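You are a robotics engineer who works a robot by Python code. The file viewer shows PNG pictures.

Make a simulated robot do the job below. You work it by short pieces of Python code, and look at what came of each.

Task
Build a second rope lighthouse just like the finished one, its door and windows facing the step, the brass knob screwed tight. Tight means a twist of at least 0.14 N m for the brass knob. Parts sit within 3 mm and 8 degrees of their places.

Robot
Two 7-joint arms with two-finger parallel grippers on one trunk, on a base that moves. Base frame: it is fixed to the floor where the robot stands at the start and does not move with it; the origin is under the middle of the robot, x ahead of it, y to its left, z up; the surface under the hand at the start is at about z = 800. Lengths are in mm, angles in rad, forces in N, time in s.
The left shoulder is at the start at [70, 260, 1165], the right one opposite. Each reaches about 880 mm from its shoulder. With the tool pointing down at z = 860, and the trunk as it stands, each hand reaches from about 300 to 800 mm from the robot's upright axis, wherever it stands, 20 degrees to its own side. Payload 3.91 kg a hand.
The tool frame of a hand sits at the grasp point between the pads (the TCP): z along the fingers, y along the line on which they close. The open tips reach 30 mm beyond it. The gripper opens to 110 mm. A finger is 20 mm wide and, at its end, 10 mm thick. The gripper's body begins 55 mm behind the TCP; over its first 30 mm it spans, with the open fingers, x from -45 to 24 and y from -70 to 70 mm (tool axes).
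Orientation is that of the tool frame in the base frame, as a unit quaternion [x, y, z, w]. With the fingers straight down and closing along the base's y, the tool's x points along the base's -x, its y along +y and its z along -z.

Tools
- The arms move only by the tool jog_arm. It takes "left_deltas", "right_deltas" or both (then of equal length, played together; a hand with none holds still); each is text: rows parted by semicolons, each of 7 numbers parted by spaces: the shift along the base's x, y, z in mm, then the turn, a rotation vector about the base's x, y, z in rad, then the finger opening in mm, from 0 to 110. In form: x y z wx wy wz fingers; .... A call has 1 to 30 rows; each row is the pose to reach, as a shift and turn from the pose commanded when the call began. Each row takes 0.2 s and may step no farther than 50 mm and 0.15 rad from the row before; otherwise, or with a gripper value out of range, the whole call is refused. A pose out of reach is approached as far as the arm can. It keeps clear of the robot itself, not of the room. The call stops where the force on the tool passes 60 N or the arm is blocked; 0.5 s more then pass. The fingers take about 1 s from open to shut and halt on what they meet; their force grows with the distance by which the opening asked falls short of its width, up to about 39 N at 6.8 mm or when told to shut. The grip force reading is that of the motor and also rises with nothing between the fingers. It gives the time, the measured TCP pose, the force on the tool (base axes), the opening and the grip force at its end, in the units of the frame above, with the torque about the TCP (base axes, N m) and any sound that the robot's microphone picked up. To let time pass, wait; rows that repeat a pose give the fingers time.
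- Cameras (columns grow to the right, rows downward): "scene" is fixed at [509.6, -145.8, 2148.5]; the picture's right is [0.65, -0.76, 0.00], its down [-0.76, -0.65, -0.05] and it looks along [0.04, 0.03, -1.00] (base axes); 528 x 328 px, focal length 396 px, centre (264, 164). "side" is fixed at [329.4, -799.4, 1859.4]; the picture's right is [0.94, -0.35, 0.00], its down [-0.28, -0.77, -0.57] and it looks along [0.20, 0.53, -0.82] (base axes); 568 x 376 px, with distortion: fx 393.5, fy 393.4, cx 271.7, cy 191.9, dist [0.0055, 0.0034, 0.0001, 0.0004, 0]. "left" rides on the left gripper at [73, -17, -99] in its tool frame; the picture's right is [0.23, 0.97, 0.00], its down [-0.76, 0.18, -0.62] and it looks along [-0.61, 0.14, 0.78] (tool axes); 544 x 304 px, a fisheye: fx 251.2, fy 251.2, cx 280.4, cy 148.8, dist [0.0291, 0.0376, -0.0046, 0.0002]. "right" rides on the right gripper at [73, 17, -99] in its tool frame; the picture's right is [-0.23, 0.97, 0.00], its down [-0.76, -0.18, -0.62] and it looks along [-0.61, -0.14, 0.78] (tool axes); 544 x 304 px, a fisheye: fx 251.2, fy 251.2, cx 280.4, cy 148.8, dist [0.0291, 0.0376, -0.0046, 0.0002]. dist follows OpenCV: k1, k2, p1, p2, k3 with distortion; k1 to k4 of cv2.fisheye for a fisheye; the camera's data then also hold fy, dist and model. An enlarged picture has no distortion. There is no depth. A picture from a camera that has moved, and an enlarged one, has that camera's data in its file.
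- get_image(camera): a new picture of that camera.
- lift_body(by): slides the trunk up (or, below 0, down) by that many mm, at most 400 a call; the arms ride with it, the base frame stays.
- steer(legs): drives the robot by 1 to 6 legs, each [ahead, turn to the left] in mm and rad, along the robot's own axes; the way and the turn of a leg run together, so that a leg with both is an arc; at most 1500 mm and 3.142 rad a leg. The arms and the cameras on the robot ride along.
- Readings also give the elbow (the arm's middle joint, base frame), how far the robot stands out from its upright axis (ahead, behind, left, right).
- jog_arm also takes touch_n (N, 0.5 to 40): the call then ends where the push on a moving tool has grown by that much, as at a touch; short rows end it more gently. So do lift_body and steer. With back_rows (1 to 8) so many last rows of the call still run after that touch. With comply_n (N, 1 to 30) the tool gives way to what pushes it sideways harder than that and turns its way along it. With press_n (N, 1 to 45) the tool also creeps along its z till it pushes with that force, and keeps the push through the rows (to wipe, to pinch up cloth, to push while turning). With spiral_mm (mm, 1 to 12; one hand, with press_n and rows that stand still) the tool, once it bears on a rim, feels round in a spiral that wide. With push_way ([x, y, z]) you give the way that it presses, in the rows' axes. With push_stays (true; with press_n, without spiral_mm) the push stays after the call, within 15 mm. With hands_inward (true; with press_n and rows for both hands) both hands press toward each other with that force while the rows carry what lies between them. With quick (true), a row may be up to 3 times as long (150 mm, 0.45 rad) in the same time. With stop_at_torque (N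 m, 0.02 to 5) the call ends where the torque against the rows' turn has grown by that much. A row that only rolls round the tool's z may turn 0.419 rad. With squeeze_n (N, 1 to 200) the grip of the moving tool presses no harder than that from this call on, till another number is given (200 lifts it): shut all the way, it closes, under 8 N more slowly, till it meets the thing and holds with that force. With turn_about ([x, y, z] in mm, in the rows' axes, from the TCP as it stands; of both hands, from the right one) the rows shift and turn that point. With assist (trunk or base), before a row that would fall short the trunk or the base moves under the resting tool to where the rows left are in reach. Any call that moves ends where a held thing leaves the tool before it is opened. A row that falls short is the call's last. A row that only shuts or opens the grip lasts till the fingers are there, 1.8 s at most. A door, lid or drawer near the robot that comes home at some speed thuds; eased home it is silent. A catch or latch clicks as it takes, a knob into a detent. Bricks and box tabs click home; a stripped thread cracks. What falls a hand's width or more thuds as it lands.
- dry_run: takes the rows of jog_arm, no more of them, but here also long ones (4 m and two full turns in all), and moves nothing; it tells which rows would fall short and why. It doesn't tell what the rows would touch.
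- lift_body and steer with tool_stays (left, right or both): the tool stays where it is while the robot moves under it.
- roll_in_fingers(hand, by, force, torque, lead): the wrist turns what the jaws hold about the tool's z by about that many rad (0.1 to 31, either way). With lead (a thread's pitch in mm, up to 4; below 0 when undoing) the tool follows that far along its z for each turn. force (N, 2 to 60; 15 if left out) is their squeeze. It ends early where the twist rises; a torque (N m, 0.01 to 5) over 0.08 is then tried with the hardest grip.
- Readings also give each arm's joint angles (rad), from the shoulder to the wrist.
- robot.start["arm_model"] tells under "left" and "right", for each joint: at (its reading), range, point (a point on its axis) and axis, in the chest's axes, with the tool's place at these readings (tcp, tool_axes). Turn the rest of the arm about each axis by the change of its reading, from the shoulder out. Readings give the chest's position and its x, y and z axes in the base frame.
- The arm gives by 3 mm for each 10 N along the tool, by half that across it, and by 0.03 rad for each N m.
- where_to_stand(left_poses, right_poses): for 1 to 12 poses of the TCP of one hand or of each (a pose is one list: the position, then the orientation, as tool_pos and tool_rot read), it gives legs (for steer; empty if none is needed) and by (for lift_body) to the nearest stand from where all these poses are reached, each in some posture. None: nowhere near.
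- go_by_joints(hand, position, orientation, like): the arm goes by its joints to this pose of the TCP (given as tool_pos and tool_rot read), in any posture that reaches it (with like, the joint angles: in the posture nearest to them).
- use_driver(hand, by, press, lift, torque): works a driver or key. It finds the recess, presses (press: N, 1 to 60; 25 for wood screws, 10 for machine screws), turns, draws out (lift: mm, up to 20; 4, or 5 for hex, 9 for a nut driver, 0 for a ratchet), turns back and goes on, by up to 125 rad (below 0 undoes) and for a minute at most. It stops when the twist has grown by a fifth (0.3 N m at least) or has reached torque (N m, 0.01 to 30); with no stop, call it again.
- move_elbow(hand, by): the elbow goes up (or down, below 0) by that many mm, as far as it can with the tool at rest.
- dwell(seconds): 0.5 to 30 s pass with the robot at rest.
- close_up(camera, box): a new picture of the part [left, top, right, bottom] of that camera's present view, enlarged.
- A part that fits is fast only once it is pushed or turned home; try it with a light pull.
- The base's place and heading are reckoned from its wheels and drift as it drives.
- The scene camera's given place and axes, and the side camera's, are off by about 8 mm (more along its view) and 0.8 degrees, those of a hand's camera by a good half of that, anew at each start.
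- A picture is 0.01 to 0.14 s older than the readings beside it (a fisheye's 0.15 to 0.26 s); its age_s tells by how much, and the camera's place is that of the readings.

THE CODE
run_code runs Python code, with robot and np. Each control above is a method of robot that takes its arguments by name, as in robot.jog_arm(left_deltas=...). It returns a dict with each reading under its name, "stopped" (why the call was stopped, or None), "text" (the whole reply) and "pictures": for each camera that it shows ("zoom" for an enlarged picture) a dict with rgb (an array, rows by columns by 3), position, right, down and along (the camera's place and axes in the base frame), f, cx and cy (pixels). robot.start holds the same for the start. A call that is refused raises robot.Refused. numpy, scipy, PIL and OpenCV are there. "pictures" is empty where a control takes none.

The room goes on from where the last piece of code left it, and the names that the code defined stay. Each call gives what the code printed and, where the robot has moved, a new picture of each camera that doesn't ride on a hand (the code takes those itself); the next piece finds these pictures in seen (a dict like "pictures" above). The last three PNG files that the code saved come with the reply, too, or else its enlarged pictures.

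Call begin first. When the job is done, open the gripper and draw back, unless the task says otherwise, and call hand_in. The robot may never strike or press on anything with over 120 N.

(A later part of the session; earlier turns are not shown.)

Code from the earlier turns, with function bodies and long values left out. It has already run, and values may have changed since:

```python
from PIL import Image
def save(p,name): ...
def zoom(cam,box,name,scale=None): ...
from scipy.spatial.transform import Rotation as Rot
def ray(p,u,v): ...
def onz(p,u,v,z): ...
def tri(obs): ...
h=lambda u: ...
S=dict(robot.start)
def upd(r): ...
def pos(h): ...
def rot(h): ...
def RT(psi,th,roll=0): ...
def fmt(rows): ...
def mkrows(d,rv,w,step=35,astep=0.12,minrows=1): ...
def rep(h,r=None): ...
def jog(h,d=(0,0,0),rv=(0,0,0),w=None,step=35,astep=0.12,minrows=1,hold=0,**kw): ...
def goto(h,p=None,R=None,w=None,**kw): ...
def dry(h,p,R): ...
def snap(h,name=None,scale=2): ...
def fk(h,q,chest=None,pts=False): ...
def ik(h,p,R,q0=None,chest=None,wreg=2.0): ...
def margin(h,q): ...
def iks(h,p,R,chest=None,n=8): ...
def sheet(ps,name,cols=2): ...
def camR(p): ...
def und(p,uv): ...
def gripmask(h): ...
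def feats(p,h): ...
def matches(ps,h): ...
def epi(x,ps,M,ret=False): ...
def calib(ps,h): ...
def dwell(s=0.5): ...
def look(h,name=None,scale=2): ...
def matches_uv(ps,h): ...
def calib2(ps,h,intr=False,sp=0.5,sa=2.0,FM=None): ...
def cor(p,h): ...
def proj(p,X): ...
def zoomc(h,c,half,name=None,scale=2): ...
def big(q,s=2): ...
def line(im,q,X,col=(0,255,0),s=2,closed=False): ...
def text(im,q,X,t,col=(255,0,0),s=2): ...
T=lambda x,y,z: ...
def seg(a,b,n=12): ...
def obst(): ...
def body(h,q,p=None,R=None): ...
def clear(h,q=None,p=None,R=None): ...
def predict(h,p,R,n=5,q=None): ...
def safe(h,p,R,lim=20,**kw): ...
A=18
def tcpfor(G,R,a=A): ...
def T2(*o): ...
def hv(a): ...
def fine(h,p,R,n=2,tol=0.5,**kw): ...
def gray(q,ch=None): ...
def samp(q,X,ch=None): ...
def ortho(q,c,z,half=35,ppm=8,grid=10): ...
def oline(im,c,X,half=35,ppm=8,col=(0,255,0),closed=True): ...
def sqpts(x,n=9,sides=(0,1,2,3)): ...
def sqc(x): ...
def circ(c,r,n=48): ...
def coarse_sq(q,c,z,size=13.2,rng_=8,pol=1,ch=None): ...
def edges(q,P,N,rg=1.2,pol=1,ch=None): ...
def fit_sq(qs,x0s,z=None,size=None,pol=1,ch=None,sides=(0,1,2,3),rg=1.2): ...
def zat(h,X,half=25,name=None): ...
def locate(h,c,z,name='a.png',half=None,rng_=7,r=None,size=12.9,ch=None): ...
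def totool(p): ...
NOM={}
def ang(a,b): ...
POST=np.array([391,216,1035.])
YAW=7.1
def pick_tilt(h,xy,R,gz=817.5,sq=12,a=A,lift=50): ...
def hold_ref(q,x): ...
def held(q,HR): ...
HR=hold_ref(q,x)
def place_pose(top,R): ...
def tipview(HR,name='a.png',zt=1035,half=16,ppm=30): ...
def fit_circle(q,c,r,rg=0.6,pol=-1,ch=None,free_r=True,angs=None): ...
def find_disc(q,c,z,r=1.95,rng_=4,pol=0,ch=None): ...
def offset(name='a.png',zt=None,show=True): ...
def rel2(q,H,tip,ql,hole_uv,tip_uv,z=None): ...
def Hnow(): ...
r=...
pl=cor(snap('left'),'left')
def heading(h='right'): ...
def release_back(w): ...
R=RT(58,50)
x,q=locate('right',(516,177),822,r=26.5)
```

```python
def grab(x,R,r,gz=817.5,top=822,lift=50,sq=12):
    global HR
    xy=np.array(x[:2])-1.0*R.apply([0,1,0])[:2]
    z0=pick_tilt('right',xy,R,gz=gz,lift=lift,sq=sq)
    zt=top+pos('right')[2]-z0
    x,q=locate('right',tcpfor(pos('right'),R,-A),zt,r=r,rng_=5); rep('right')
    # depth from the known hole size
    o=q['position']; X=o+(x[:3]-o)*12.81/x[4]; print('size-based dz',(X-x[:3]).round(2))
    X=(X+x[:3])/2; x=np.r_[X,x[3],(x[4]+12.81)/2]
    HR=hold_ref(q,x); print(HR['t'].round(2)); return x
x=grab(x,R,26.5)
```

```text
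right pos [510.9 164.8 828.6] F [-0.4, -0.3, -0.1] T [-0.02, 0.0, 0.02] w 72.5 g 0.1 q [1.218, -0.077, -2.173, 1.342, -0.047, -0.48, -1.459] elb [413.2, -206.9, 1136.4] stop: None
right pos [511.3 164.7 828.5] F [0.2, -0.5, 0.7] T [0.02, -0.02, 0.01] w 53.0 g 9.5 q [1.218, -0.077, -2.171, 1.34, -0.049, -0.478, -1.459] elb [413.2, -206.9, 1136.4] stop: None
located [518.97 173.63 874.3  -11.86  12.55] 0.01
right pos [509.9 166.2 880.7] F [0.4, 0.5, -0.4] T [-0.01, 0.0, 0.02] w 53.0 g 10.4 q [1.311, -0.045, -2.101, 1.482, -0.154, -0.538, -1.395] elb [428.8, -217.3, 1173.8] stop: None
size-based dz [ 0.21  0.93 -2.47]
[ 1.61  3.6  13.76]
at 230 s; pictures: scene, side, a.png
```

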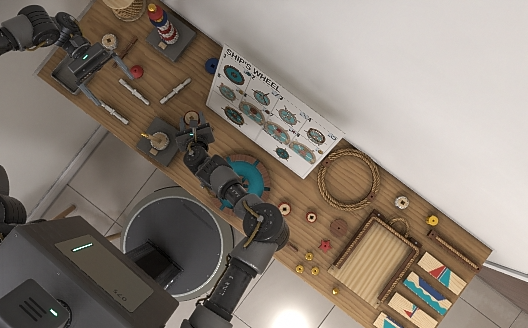

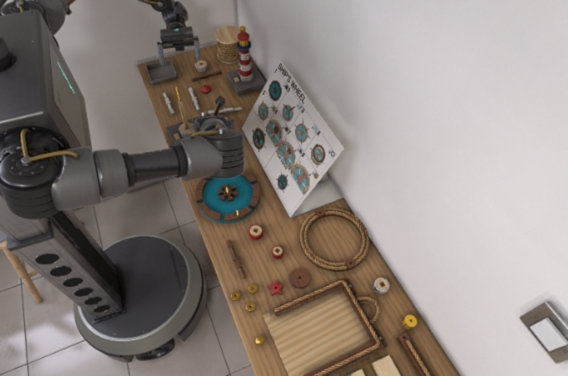

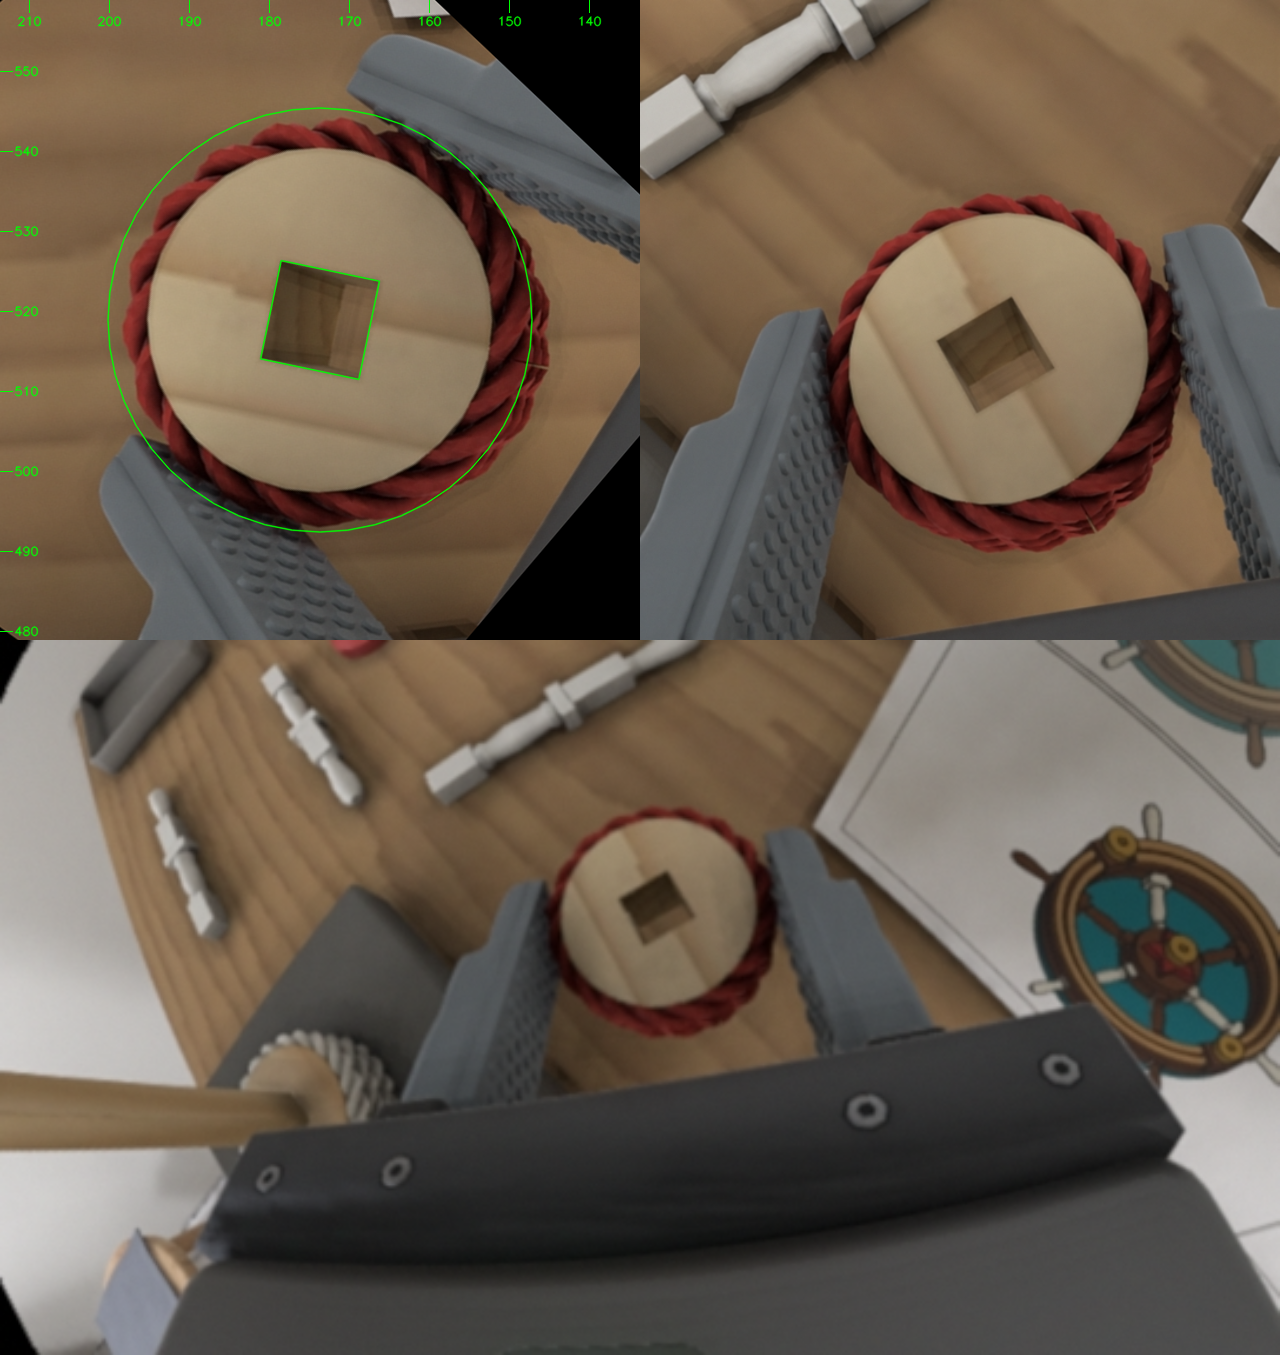

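```python
NOM['right']['position']=np.array([73.4,16.85,-99.0]); NOM['left']['position']=np.array([73.4,-16.85,-99.0])
def inhand(rc,h='right',name='a.png',guess=None,ch=None):
    global HR
    dwell(); p=cor(snap(h),h)
    g=held(p,HR) if guess is None else guess
    q=zoomc(h,proj(p,g[:3])[0],62)
    g=held(q,HR) if guess is None else guess
    x,e=fit_sq([q],[g],z=g[2],rg=0.8,ch=ch); x,e=fit_sq([q],[x],z=x[2],rg=0.4,ch=ch)
    c,r,ec=fit_circle(q,x[:3],rc*x[4]/12.8,0.7,0,ch)
    print('sq',x,e,'core',c.round(2),round(r,2),round(ec,3))
    im=ortho(q,x,x[2],32,12); oline(im,x,sqc(x),32,12); oline(im,x,circ(c,r),32,12); Image.fromarray(im).save(name)
    k=rc/r; o=q['position']; X=o+((x[:3]+c)/2-o)*k
    x=np.r_[X,x[3],x[4]*k]; HR=hold_ref(q,x)
    n=cor(NOM[h],h); HR['t']=n['position']+camR(n)@HR['c']; print('x',x.round(2),'t',HR['t'].round(2))
    return x
x=inhand(22)
POST=np.array([392.4,215.8,1033.])
def post_seen():
    dwell(); pl=cor(snap('left'),'left'); ql=zoomc('left',proj(pl,[POST[0],POST[1],1000])[0],55)
    im=big(ql); line(im,ql,[[POST[0],POST[1],830],[POST[0],POST[1],1033]]); Image.fromarray(im).save('b.png'); return ql
def over_post(x,mod=90):
    dy=(YAW-x[3]+mod/2)%mod-mod/2 if mod else YAW-x[3]
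    R=Rot.from_rotvec([0,0,np.radians(dy)])*RT(heading(),50); print('turn',dy,'heading',heading()+dy)
    up=tcpfor(pos('right'),rot('right'),-A); up[2]=1085
    safe('right',place_pose(up,rot('right')),rot('right'),step=25)
    safe('right',place_pose([POST[0],POST[1],1085],R),R,step=25)
    fine('right',place_pose([POST[0],POST[1],1068],R),R,1,step=10)
    H=Hnow(); H2=pos('right')+rot('right').apply(HR['t']); print('H',H.round(2),H2.round(2))
    return H,H2
H,H2=over_post(x)
ql=post_seen()
```

```text
sq [519.08 174.1  873.06 -11.75  12.67] 0.01 core [519.06 174.12 873.06] 21.68 0.045
x [519.22 174.79 871.26 -11.75  12.86] t [ 2.87  0.88 14.69]
turn 18.85 heading 76.95737135796861
   right [ 508.9  166.8 1090.4] q [1.705, 0.003, -1.815, 1.777, -0.623, -0.489, -0.967] clear [(93, 'grip', 'post'), (135, 'neck', 'post')]
   right [ 389.3  202.2 1090.5] q [1.705, -0.061, -1.789, 1.96, -0.564, -0.468, -1.072] clear [(94, 'grip', 'post'), (105, 'neck', 'post')]
SHORT 3.1 0.003 time: 235.5
left_tool_pos: [439.7, 383.4, 1029.7]
left_tool_rot: [-0.494, 0.584, -0.412, -0.495]
left_force: [-0.1, -0.7, -0.1]
left_wrist_torque: [0.01, 0.01, 0.02]
left_width: 110.0
left_grasp_force: 0.0
left_joint angles: [1.377, 1.185, -1.88, 1.436, -0.637, 1.372, -2.688]
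left_elbow: [234.8, 598
H [ 394.58  215.34 1070.23    7.18   12.86] [ 393.13  217.27 1070.58]
at 237 s; pictures: scene, side, a.png, b.png
```

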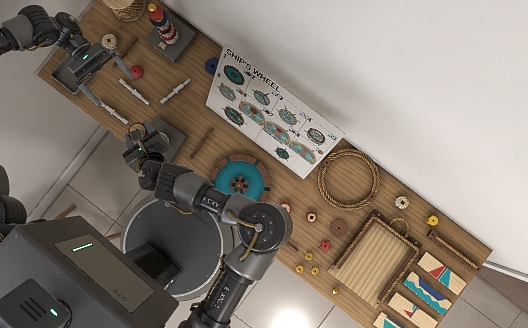

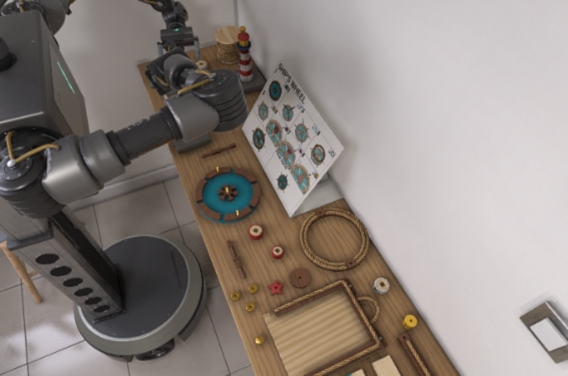

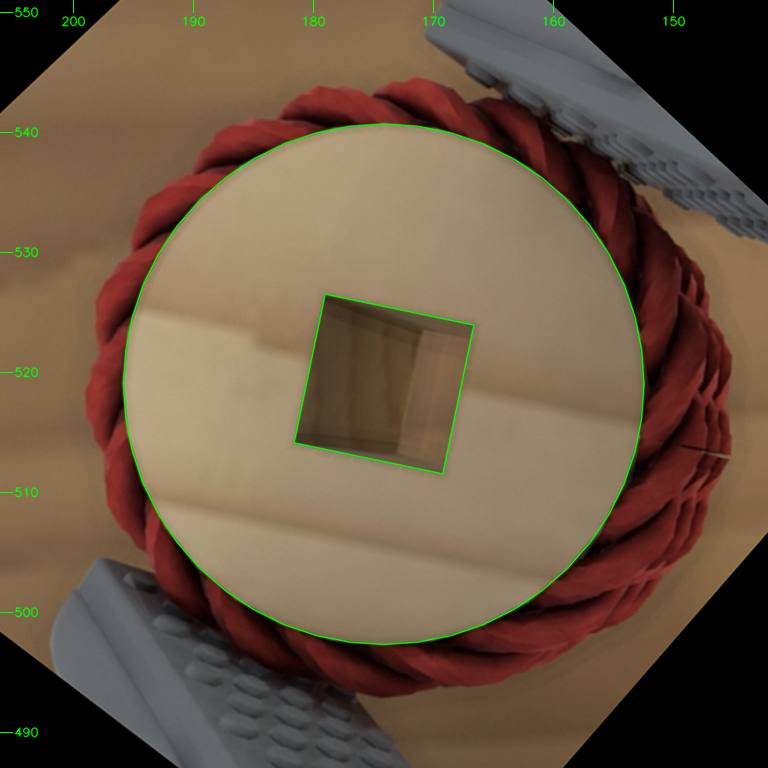

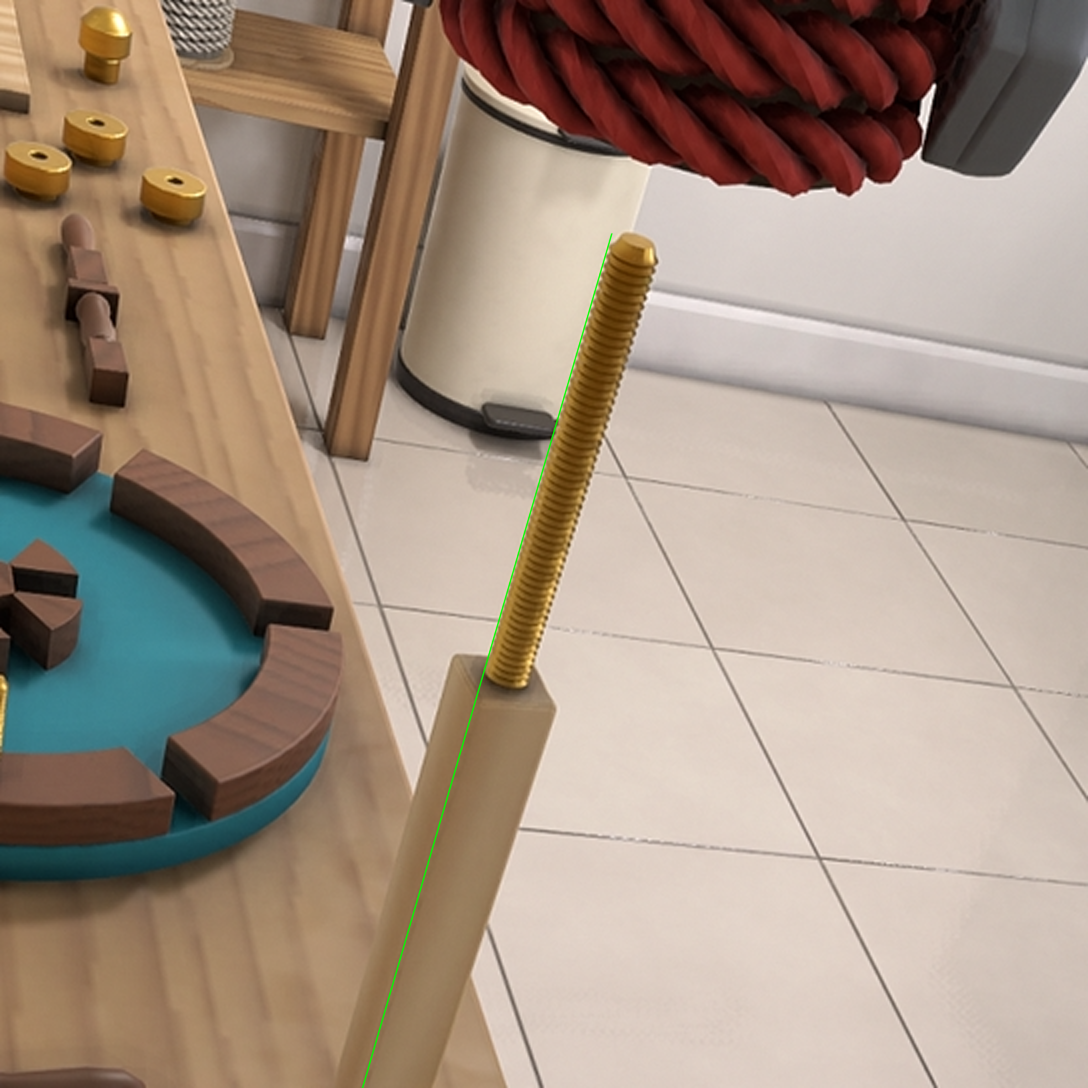

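```python
def align(n=4,tol=0.35):
    for i in range(n):
        d,H,q,tip=offset()
        if np.linalg.norm(d)<tol or np.linalg.norm(d)>4 or i==n-1: break
        jog('right',d=(0.8*d[0],0.8*d[1],0),hold=1)
    return d,H,q,tip
Hm=(H[:3]+H2)/2
jog('right',d=(POST[0]-Hm[0],POST[1]-Hm[1],0),hold=1)
r=jog('right',d=(0,0,1003.5-Hm[2]),step=3,touch_n=2.5)
assert not r['stopped']
d,H,q,tip=align()
ql=post_seen()
```

```text
H [ 392.85  216.41 1002.63    6.63   12.86] tip [392.83 216.4 ] r 2.00 e 0.048 off [-0.02 -0.01] F [0.6, 1.2, 0.3]
at 243 s; pictures: scene, side, a.png, b.png
```

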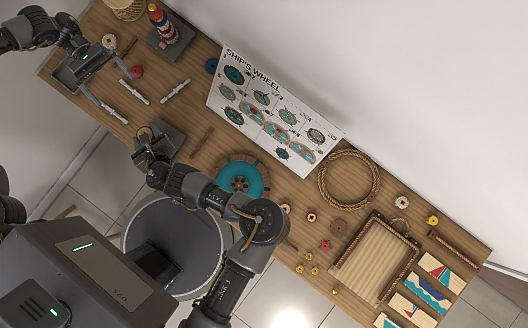

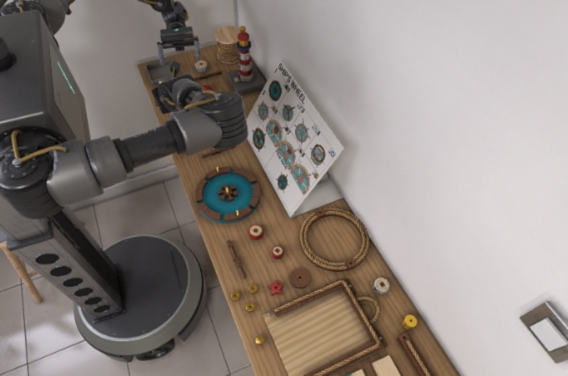

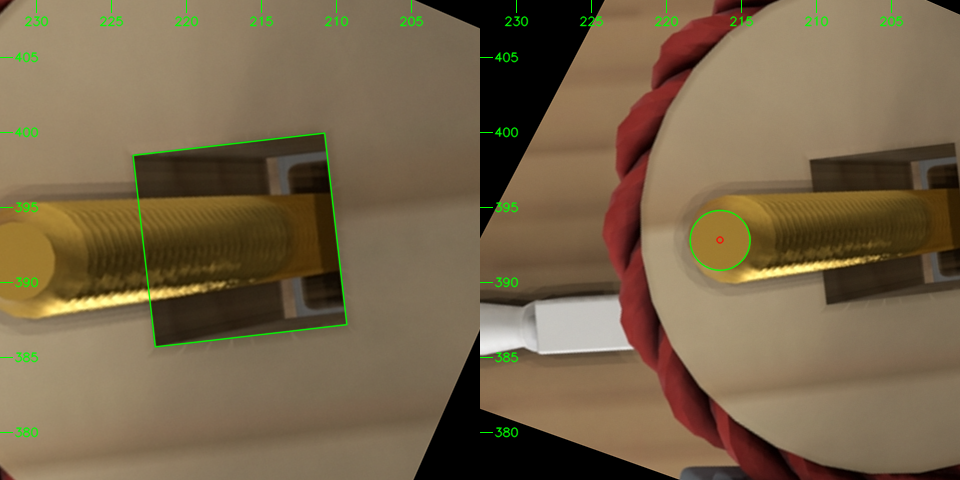

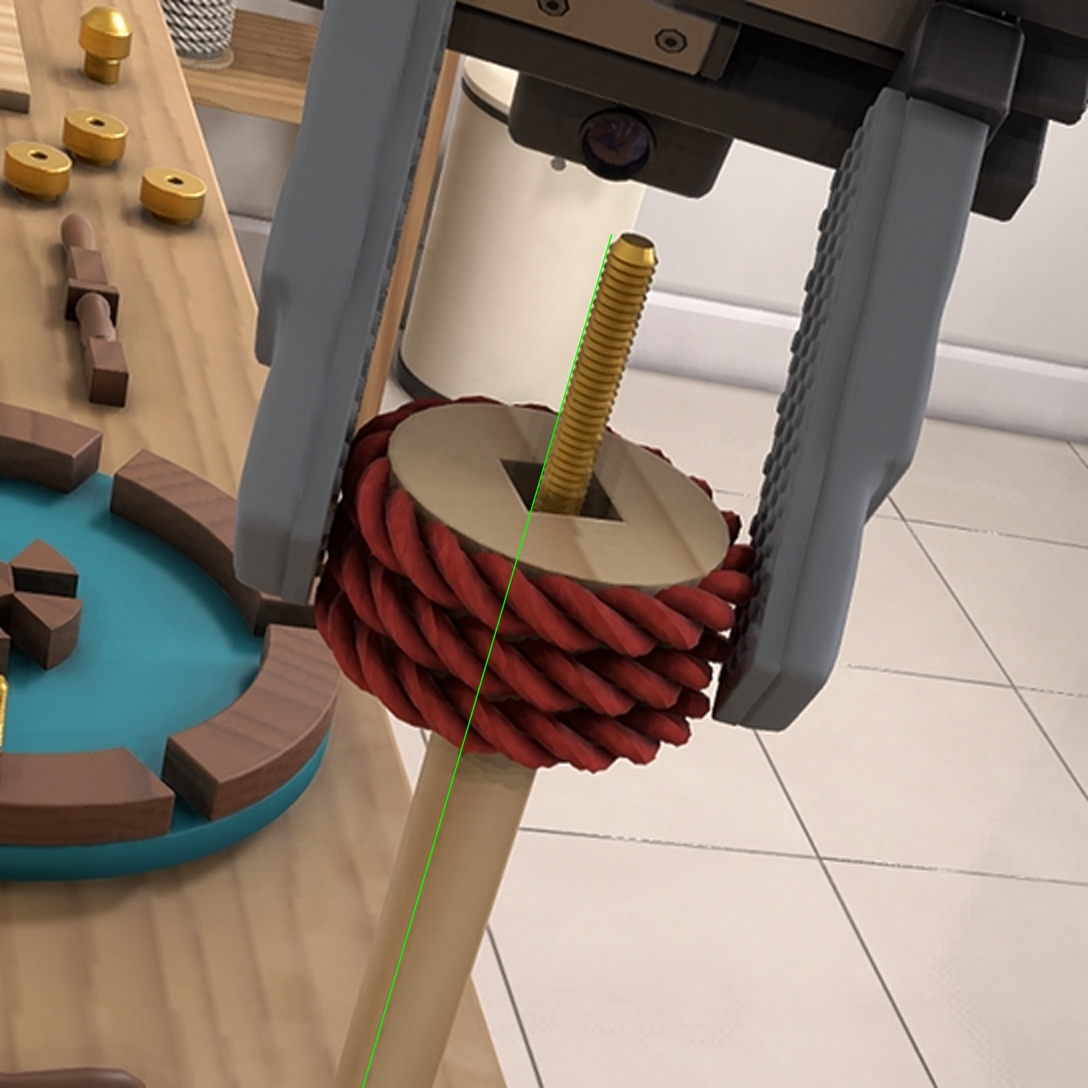

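```python
def engage(tries=4):
    for i in range(tries):
        H=Hnow()
        r=jog('right',d=(0,0,986-H[2]),step=1,touch_n=4); dwell()
        H=Hnow(); print('engage',H.round(1),S['right_force'])
        if not r['stopped']: return True
        d,H,q,tip=offset()
        if np.linalg.norm(d)>3: return False
        n=np.linalg.norm(d); jog('right',d=(d[0]*0.8,d[1]*0.8,0.5),hold=1)
    return False
def slide(top):
    H=Hnow()
    while H[2]-top>9:
        dz=min(48,H[2]-top-6)
        r=jog('right',d=(0,0,-dz),step=3,touch_n=5); dwell(); H=Hnow(); print('slide',H.round(1),S['right_force'],clear('right')[:1])
        if r['stopped']: return False
    r=jog('right',d=(0,0,top-H[2]-5),step=1,touch_n=4); dwell(); H=Hnow(); print('seat',H.round(1),S['right_force'])
    return bool(r['stopped'])
ok=engage()
if ok: print(slide(849+24))
pl=cor(snap('left'),'left'); ql=zoomc('left',proj(pl,[POST[0],POST[1],865])[0],45,'b.png')
```

```text
engage [392.2 215.7 986.4   6.7  12.9] [0.1, -0.9, -0.2]
slide [392.7 216.5 939.    6.7  12.9] [-0.9, -0.4, -0.8] [(32, 'grip', 'post')]
slide [392.3 216.3 890.    6.7  12.9] [2.3, 0.2, 0.3] [(20, 'cam', 'post')]
slide [392.6 217.4 880.2   6.7  12.9] [-0.8, 0.0, 0.8] [(20, 'cam', 'post')]
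STOPPED: stopped in row 10 (right hand): the force on the tool changed by as much as was asked; the commanded pose now lies on the row's line, as far along as the tool got
seat [392.4 216.7 873.9   6.7  12.9] [0.6, 0.4, 1.2]
True
at 260 s; pictures: scene, side, b.png
```

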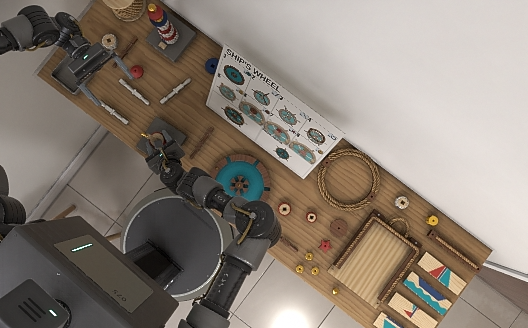

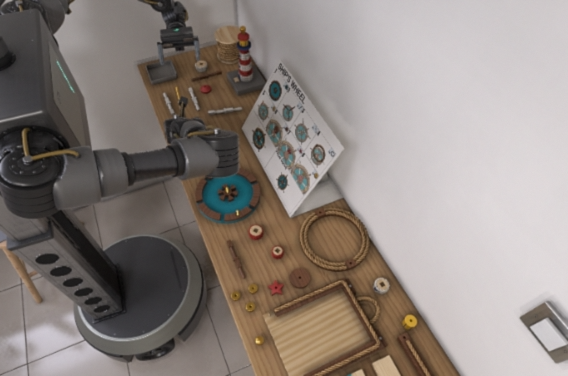

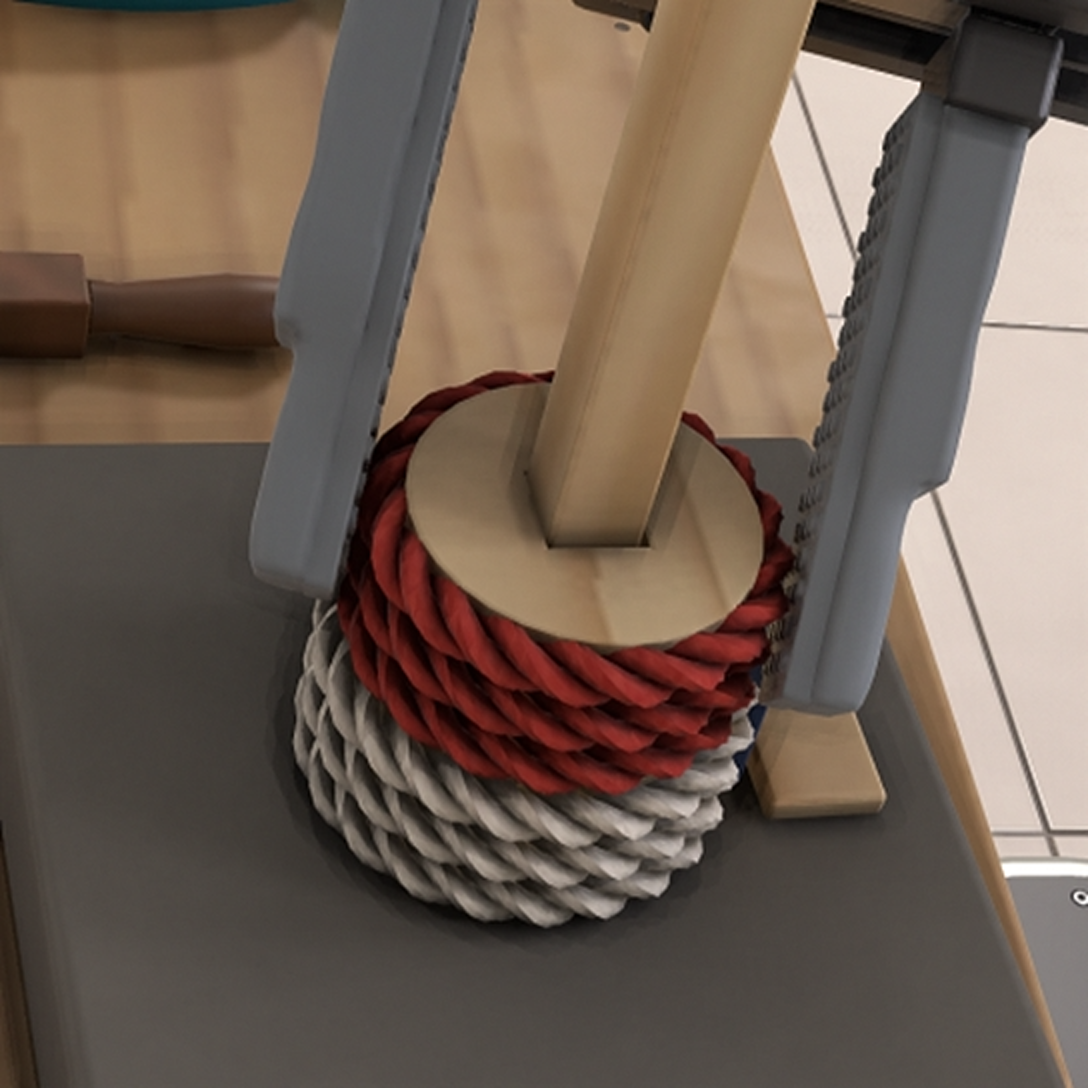

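```python
release_back(72)
safe('right',[420,0,1030],RT(65,45))
safe('right',[520,-250,1050],RT(30,35))
safe('right',[620,-440,1090],RT(-10,50),w=76)
x3,q3=locate('right',(760,-530),822,'a.png',rng_=16)
safe('left',[480,420,1080],RT(-60,40))
safe('left',[520,520,1040],RT(0,25),w=66)
x2,q2=locate('left',(530,578),822,'b.png',rng_=16)
```

```text
right pos [387.6 203.  879.3] F [-0.2, 0.4, 0.3] T [-0.02, 0.03, 0.03] w 71.9 g 0.1 q [1.258, -0.093, -2.114, 1.649, -0.127, -0.529, -1.599] elb [420.9, -199.7, 1155.6] stop: None
   right [ 420.    -1.4 1029. ] q [1.726, 0.377, -2.098, 2.29, -0.386, -0.613, -1.183] clear [(211, 'grip', 'post'), (240, 'grip', 'board')]
SHORT 3.4 0.006 time: 267.5
left_tool_pos: [439.7, 383.6, 1029.7]
left_tool_rot: [-0.494, 0.583, -0.413, -0.495]
left_force: [-0.2, -0.1, -0.3]
left_wrist_torque: [-0.01, 0.01, 0.0]
left_width: 110.0
left_grasp_force: 0.1
left_joint angles: [1.379, 1.183, -1.895, 1.435, -0.613, 1.374, -2.676]
left_elbow: [234.7, 59
   right [ 519.5 -247.5 1052.3] q [1.934, 0.871, -2.162, 2.217, -0.723, -0.398, -0.913] clear [(221, 'grip', 'board'), (232, 'cam', 'board')]
   right [ 618.9 -438.4 1089.9] q [1.887, 1.075, -2.093, 1.93, -0.74, -0.658, -0.749] clear [(214, 'grip', 'bwall'), (218, 'grip', 'board')]
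located [ 760.02 -534.59  822.      7.21   12.78] 0.01
   left [ 478.6  421.7 1081.2] q [1.614, 1.419, -1.625, 1.909, -0.937, 0.346, -2.014] clear [(22, 'upper', 'lwall'), (32, 'fore', 'lwall')]
   left [ 520.8  519.4 1039.5] q [1.569, 1.312, -1.595, 1.815, -1.155, -0.211, -1.108] clear [(33, 'upper', 'lwall'), (43, 'fore', 'lwall')]
located [533.49 578.09 822.   -16.3   12.83] 0.17
at 275 s; pictures: scene, side, a.png, b.png
```

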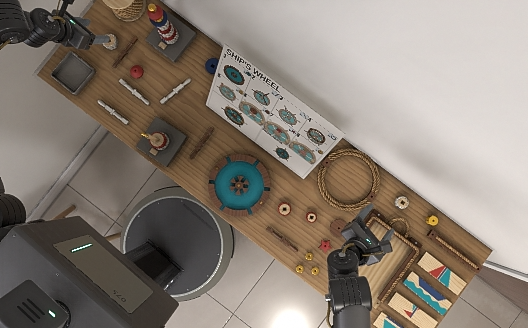

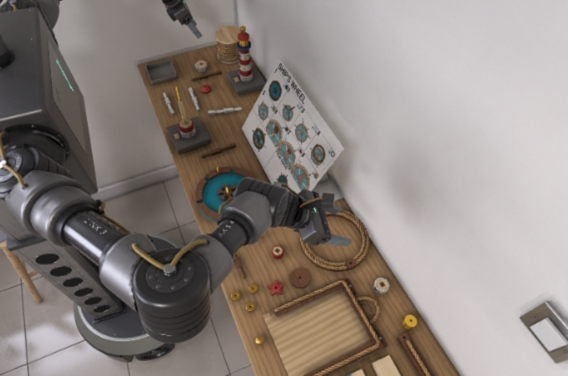

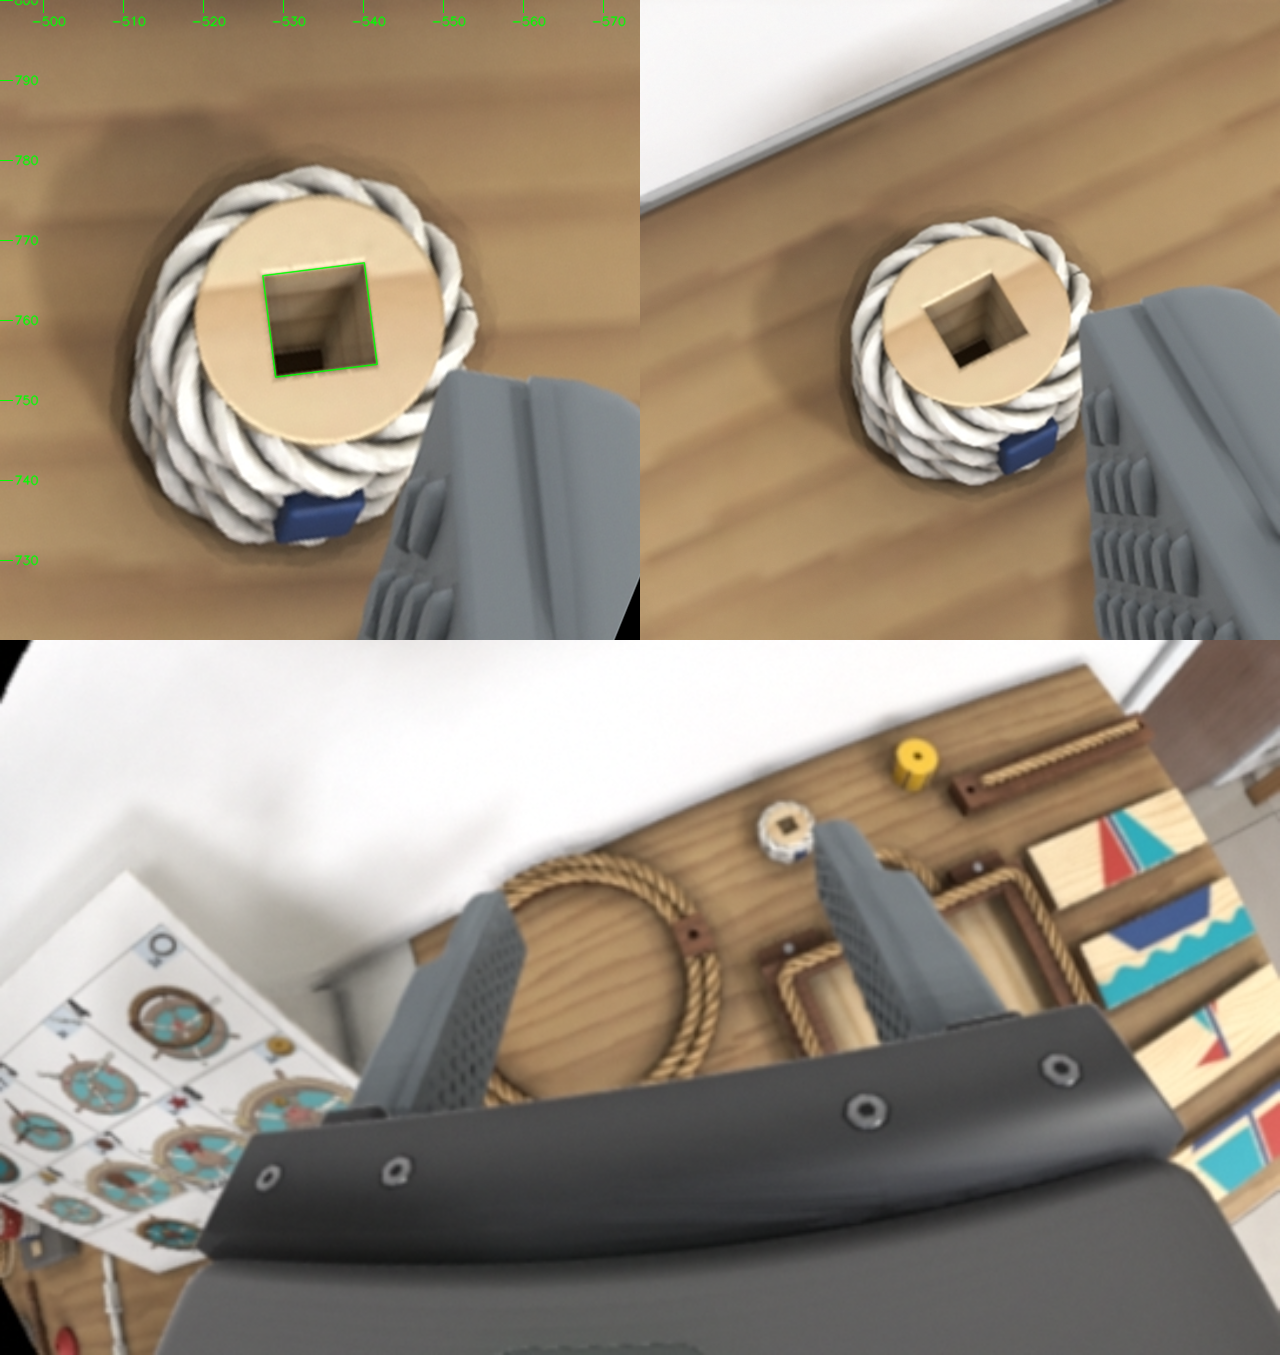

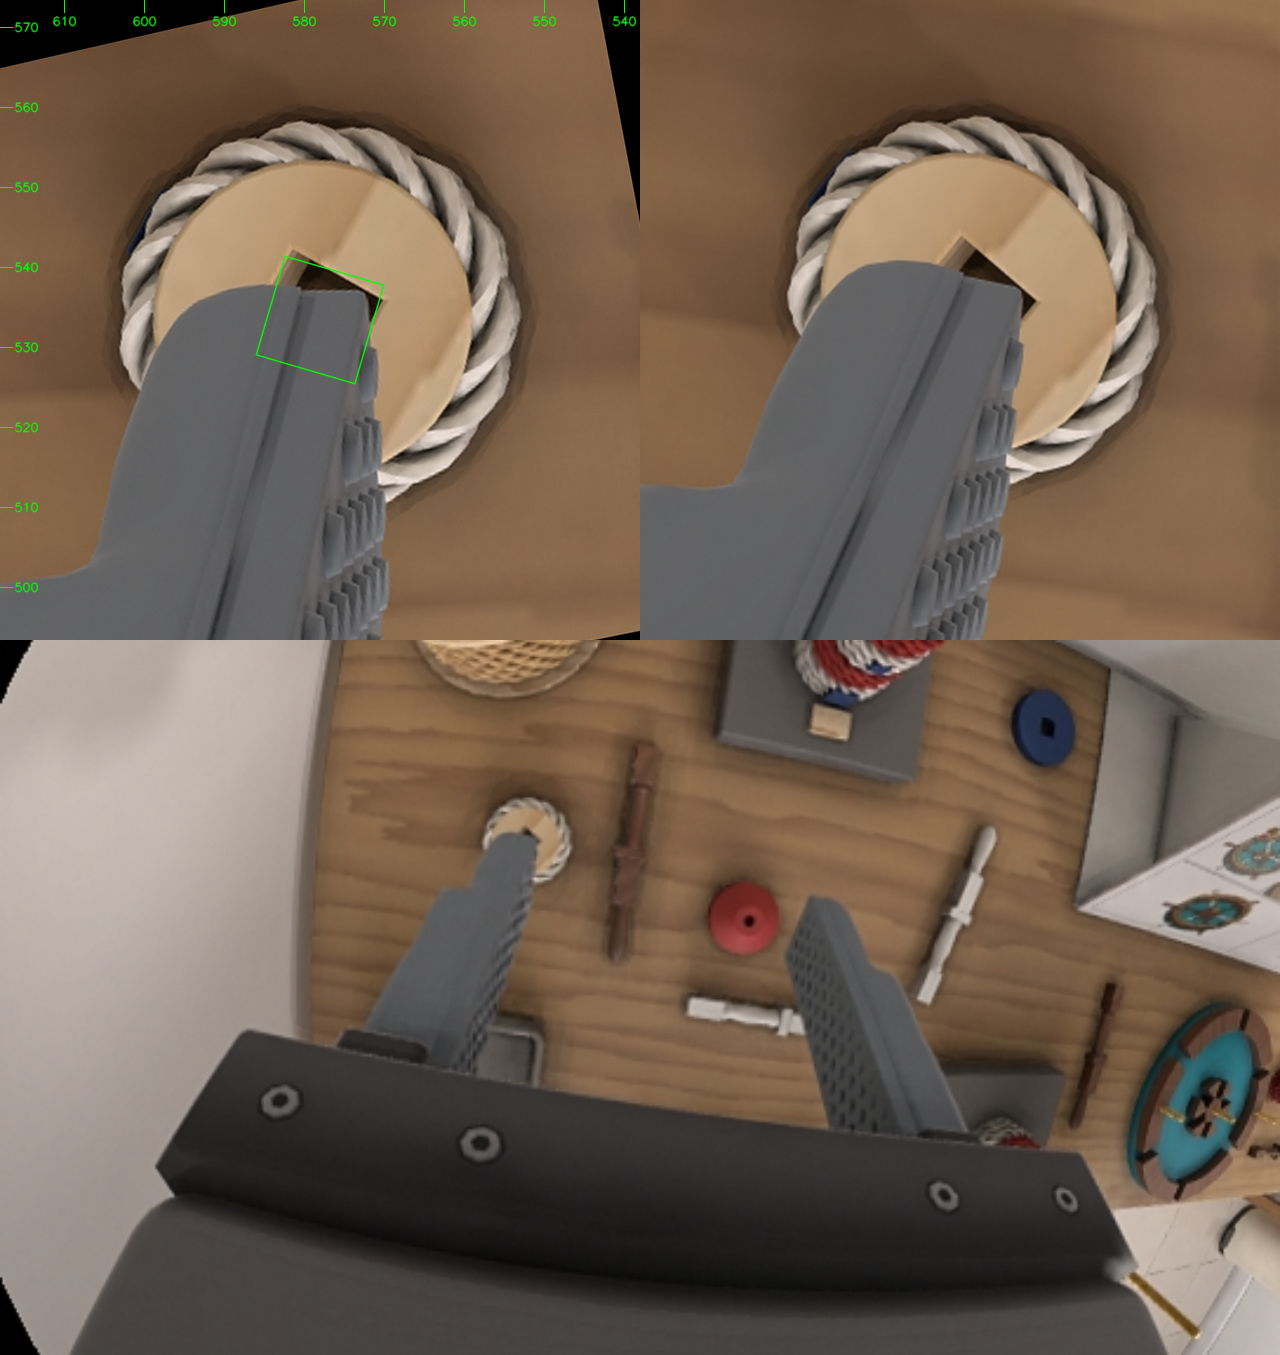

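```python
W3=x3.copy()
safe('left',[530,560,1000],RT(-35,10),lim=15)
safe('left',[533,578,900],RT(-75,0),lim=15)
x,q=locate('left',(533,578),822,r=24.5)
```

```text
left [530.4 558.9 999. ] q [1.59, 1.134, -1.74, 1.326, -1.262, 0.115, -1.976] clear [(60, 'upper', 'lwall'), (70, 'fore', 'lwall')]
   left [532.7 578.1 900.7] q [1.466, 0.93, -1.957, 1.023, -1.138, 0.183, -2.738] clear [(51, 'grip', 'spool'), (85, 'wrist', 'lwall')]
located [533.81 579.71 822.   -29.34  12.97] 0.01
at 279 s; pictures: scene, side, a.png
```

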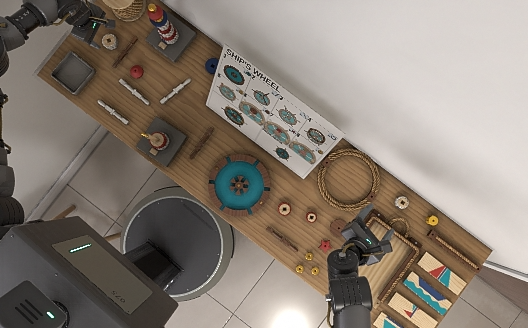

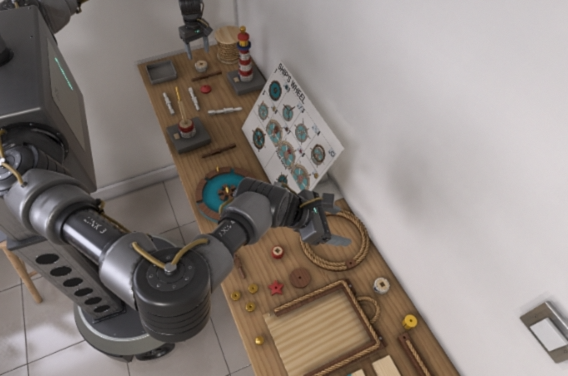

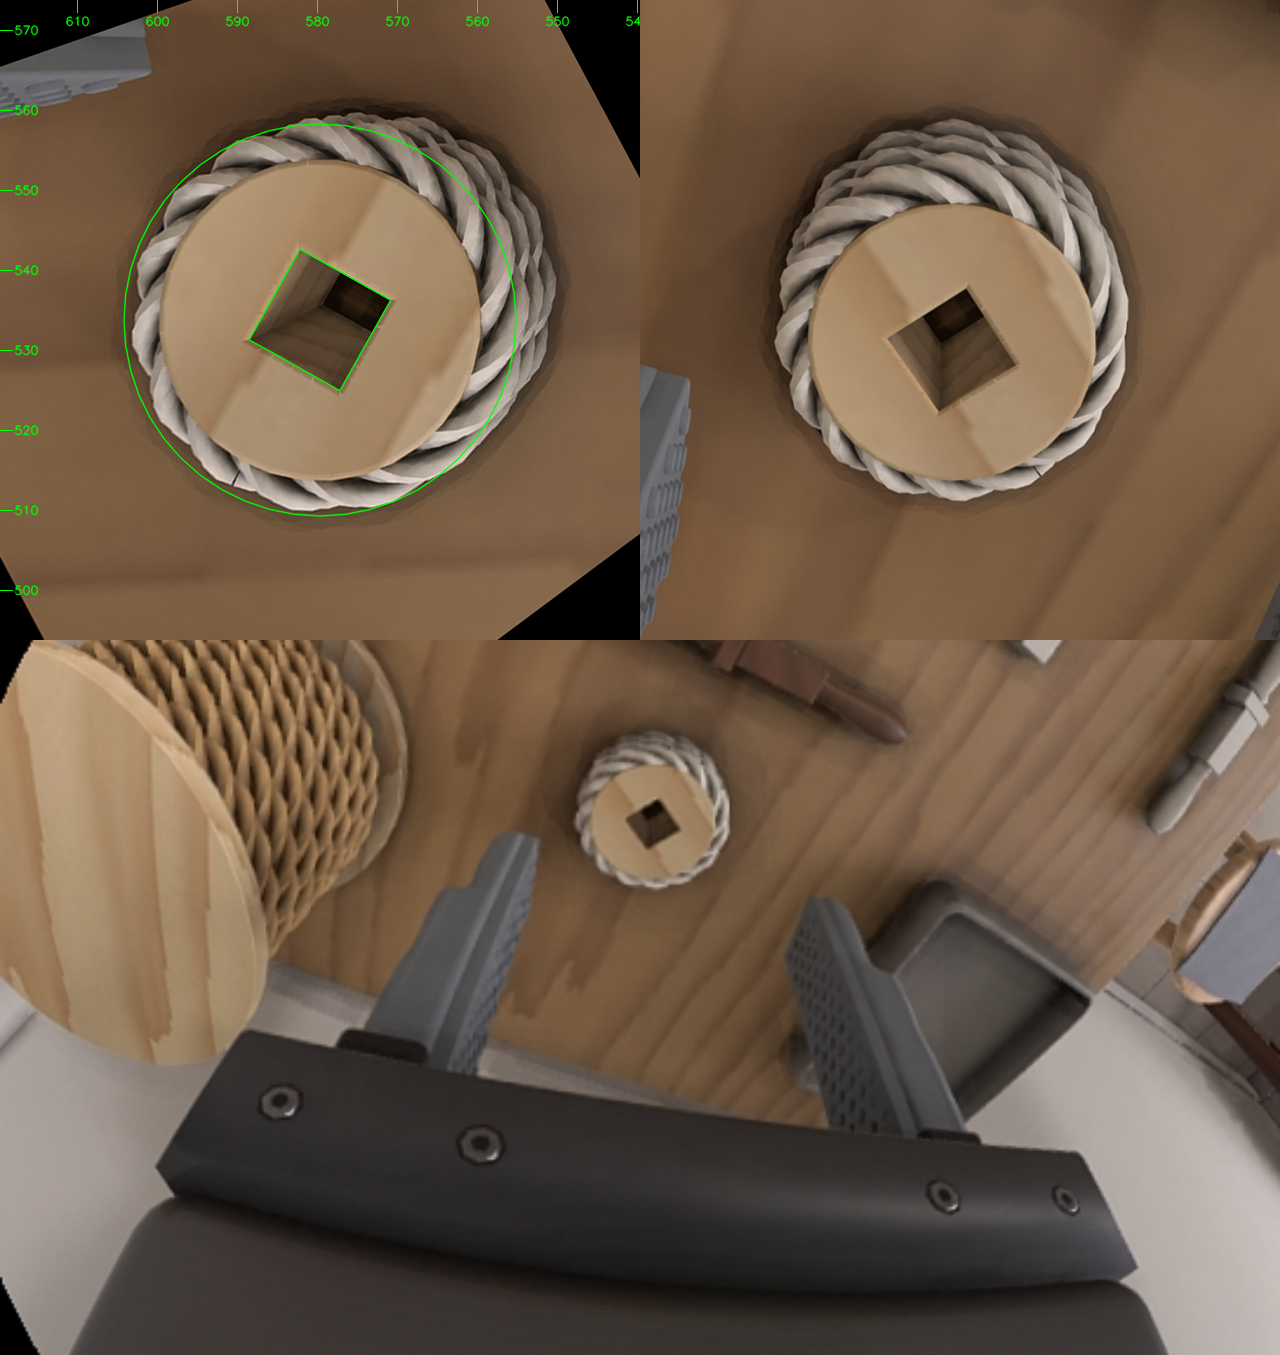

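```python
p=cor(snap('left'),'left')
k=544/1280
for z in (880,900,920): print([onz(p,u*k,(v-640)*k,z).round() for u,v in [(267,970),(240,850),(150,720)]])
print('foot',[onz(p,u*k,(v-640)*k,803).round() for u,v in [(408,760),(385,850),(370,660)]])
```

```text
[array([624., 643., 880.]), array([635., 606., 880.]), array([664., 581., 880.])]
[array([614., 620., 900.]), array([624., 590., 900.]), array([648., 569., 900.])]
[array([605., 598., 920.]), array([612., 574., 920.]), array([631., 558., 920.])]
foot [array([618., 602., 803.]), array([617., 640., 803.]), array([642., 574., 803.])]
at 279 s; pictures: none, as the robot has not moved
```

```python
def pick_top(hd,xy,R,z,sq=15,lift=60):
    goto(hd,[xy[0],xy[1],z+32],R,step=10,touch_n=5); fine(hd,[xy[0],xy[1],z+32],R,1)
    r=goto(hd,[xy[0],xy[1],z],R,step=5,touch_n=4); dwell(); rep(hd); assert not r['stopped']
    jog(hd,w=0,squeeze_n=sq); dwell(); rep(hd); z0=pos(hd)[2]
    jog(hd,d=(0,0,lift),step=12); dwell(); return z0
R=RT(-75,0)
z0=pick_top('left',x,R,835,lift=80)
x,q=locate('left',pos('left'),822+pos('left')[2]-z0,r=24.5); print(heading('left'),pos('left'))
```

```text
left pos [534.2 580.6 834.7] F [0.6, 0.0, -0.3] T [-0.02, -0.01, 0.02] w 65.8 g 0.1 q [1.314, 0.846, -1.97, 0.852, -1.0, 0.239, -2.77] elb [329.4, 524.0, 1214.4] stop: None
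left pos [534.2 580.3 834.7] F [-0.1, -0.2, -0.2] T [-0.04, -0.02, 0.04] w 48.8 g 14.3 q [1.314, 0.845, -1.97, 0.848, -1.0, 0.241, -2.77] elb [331.5, 524.8, 1216.2] stop: None
located [530.85 578.18 901.4  -29.32  13.12] 0.03
-75.04634376524152 [533.7 578.9 913.9]
at 290 s; pictures: scene, side, a.png
```

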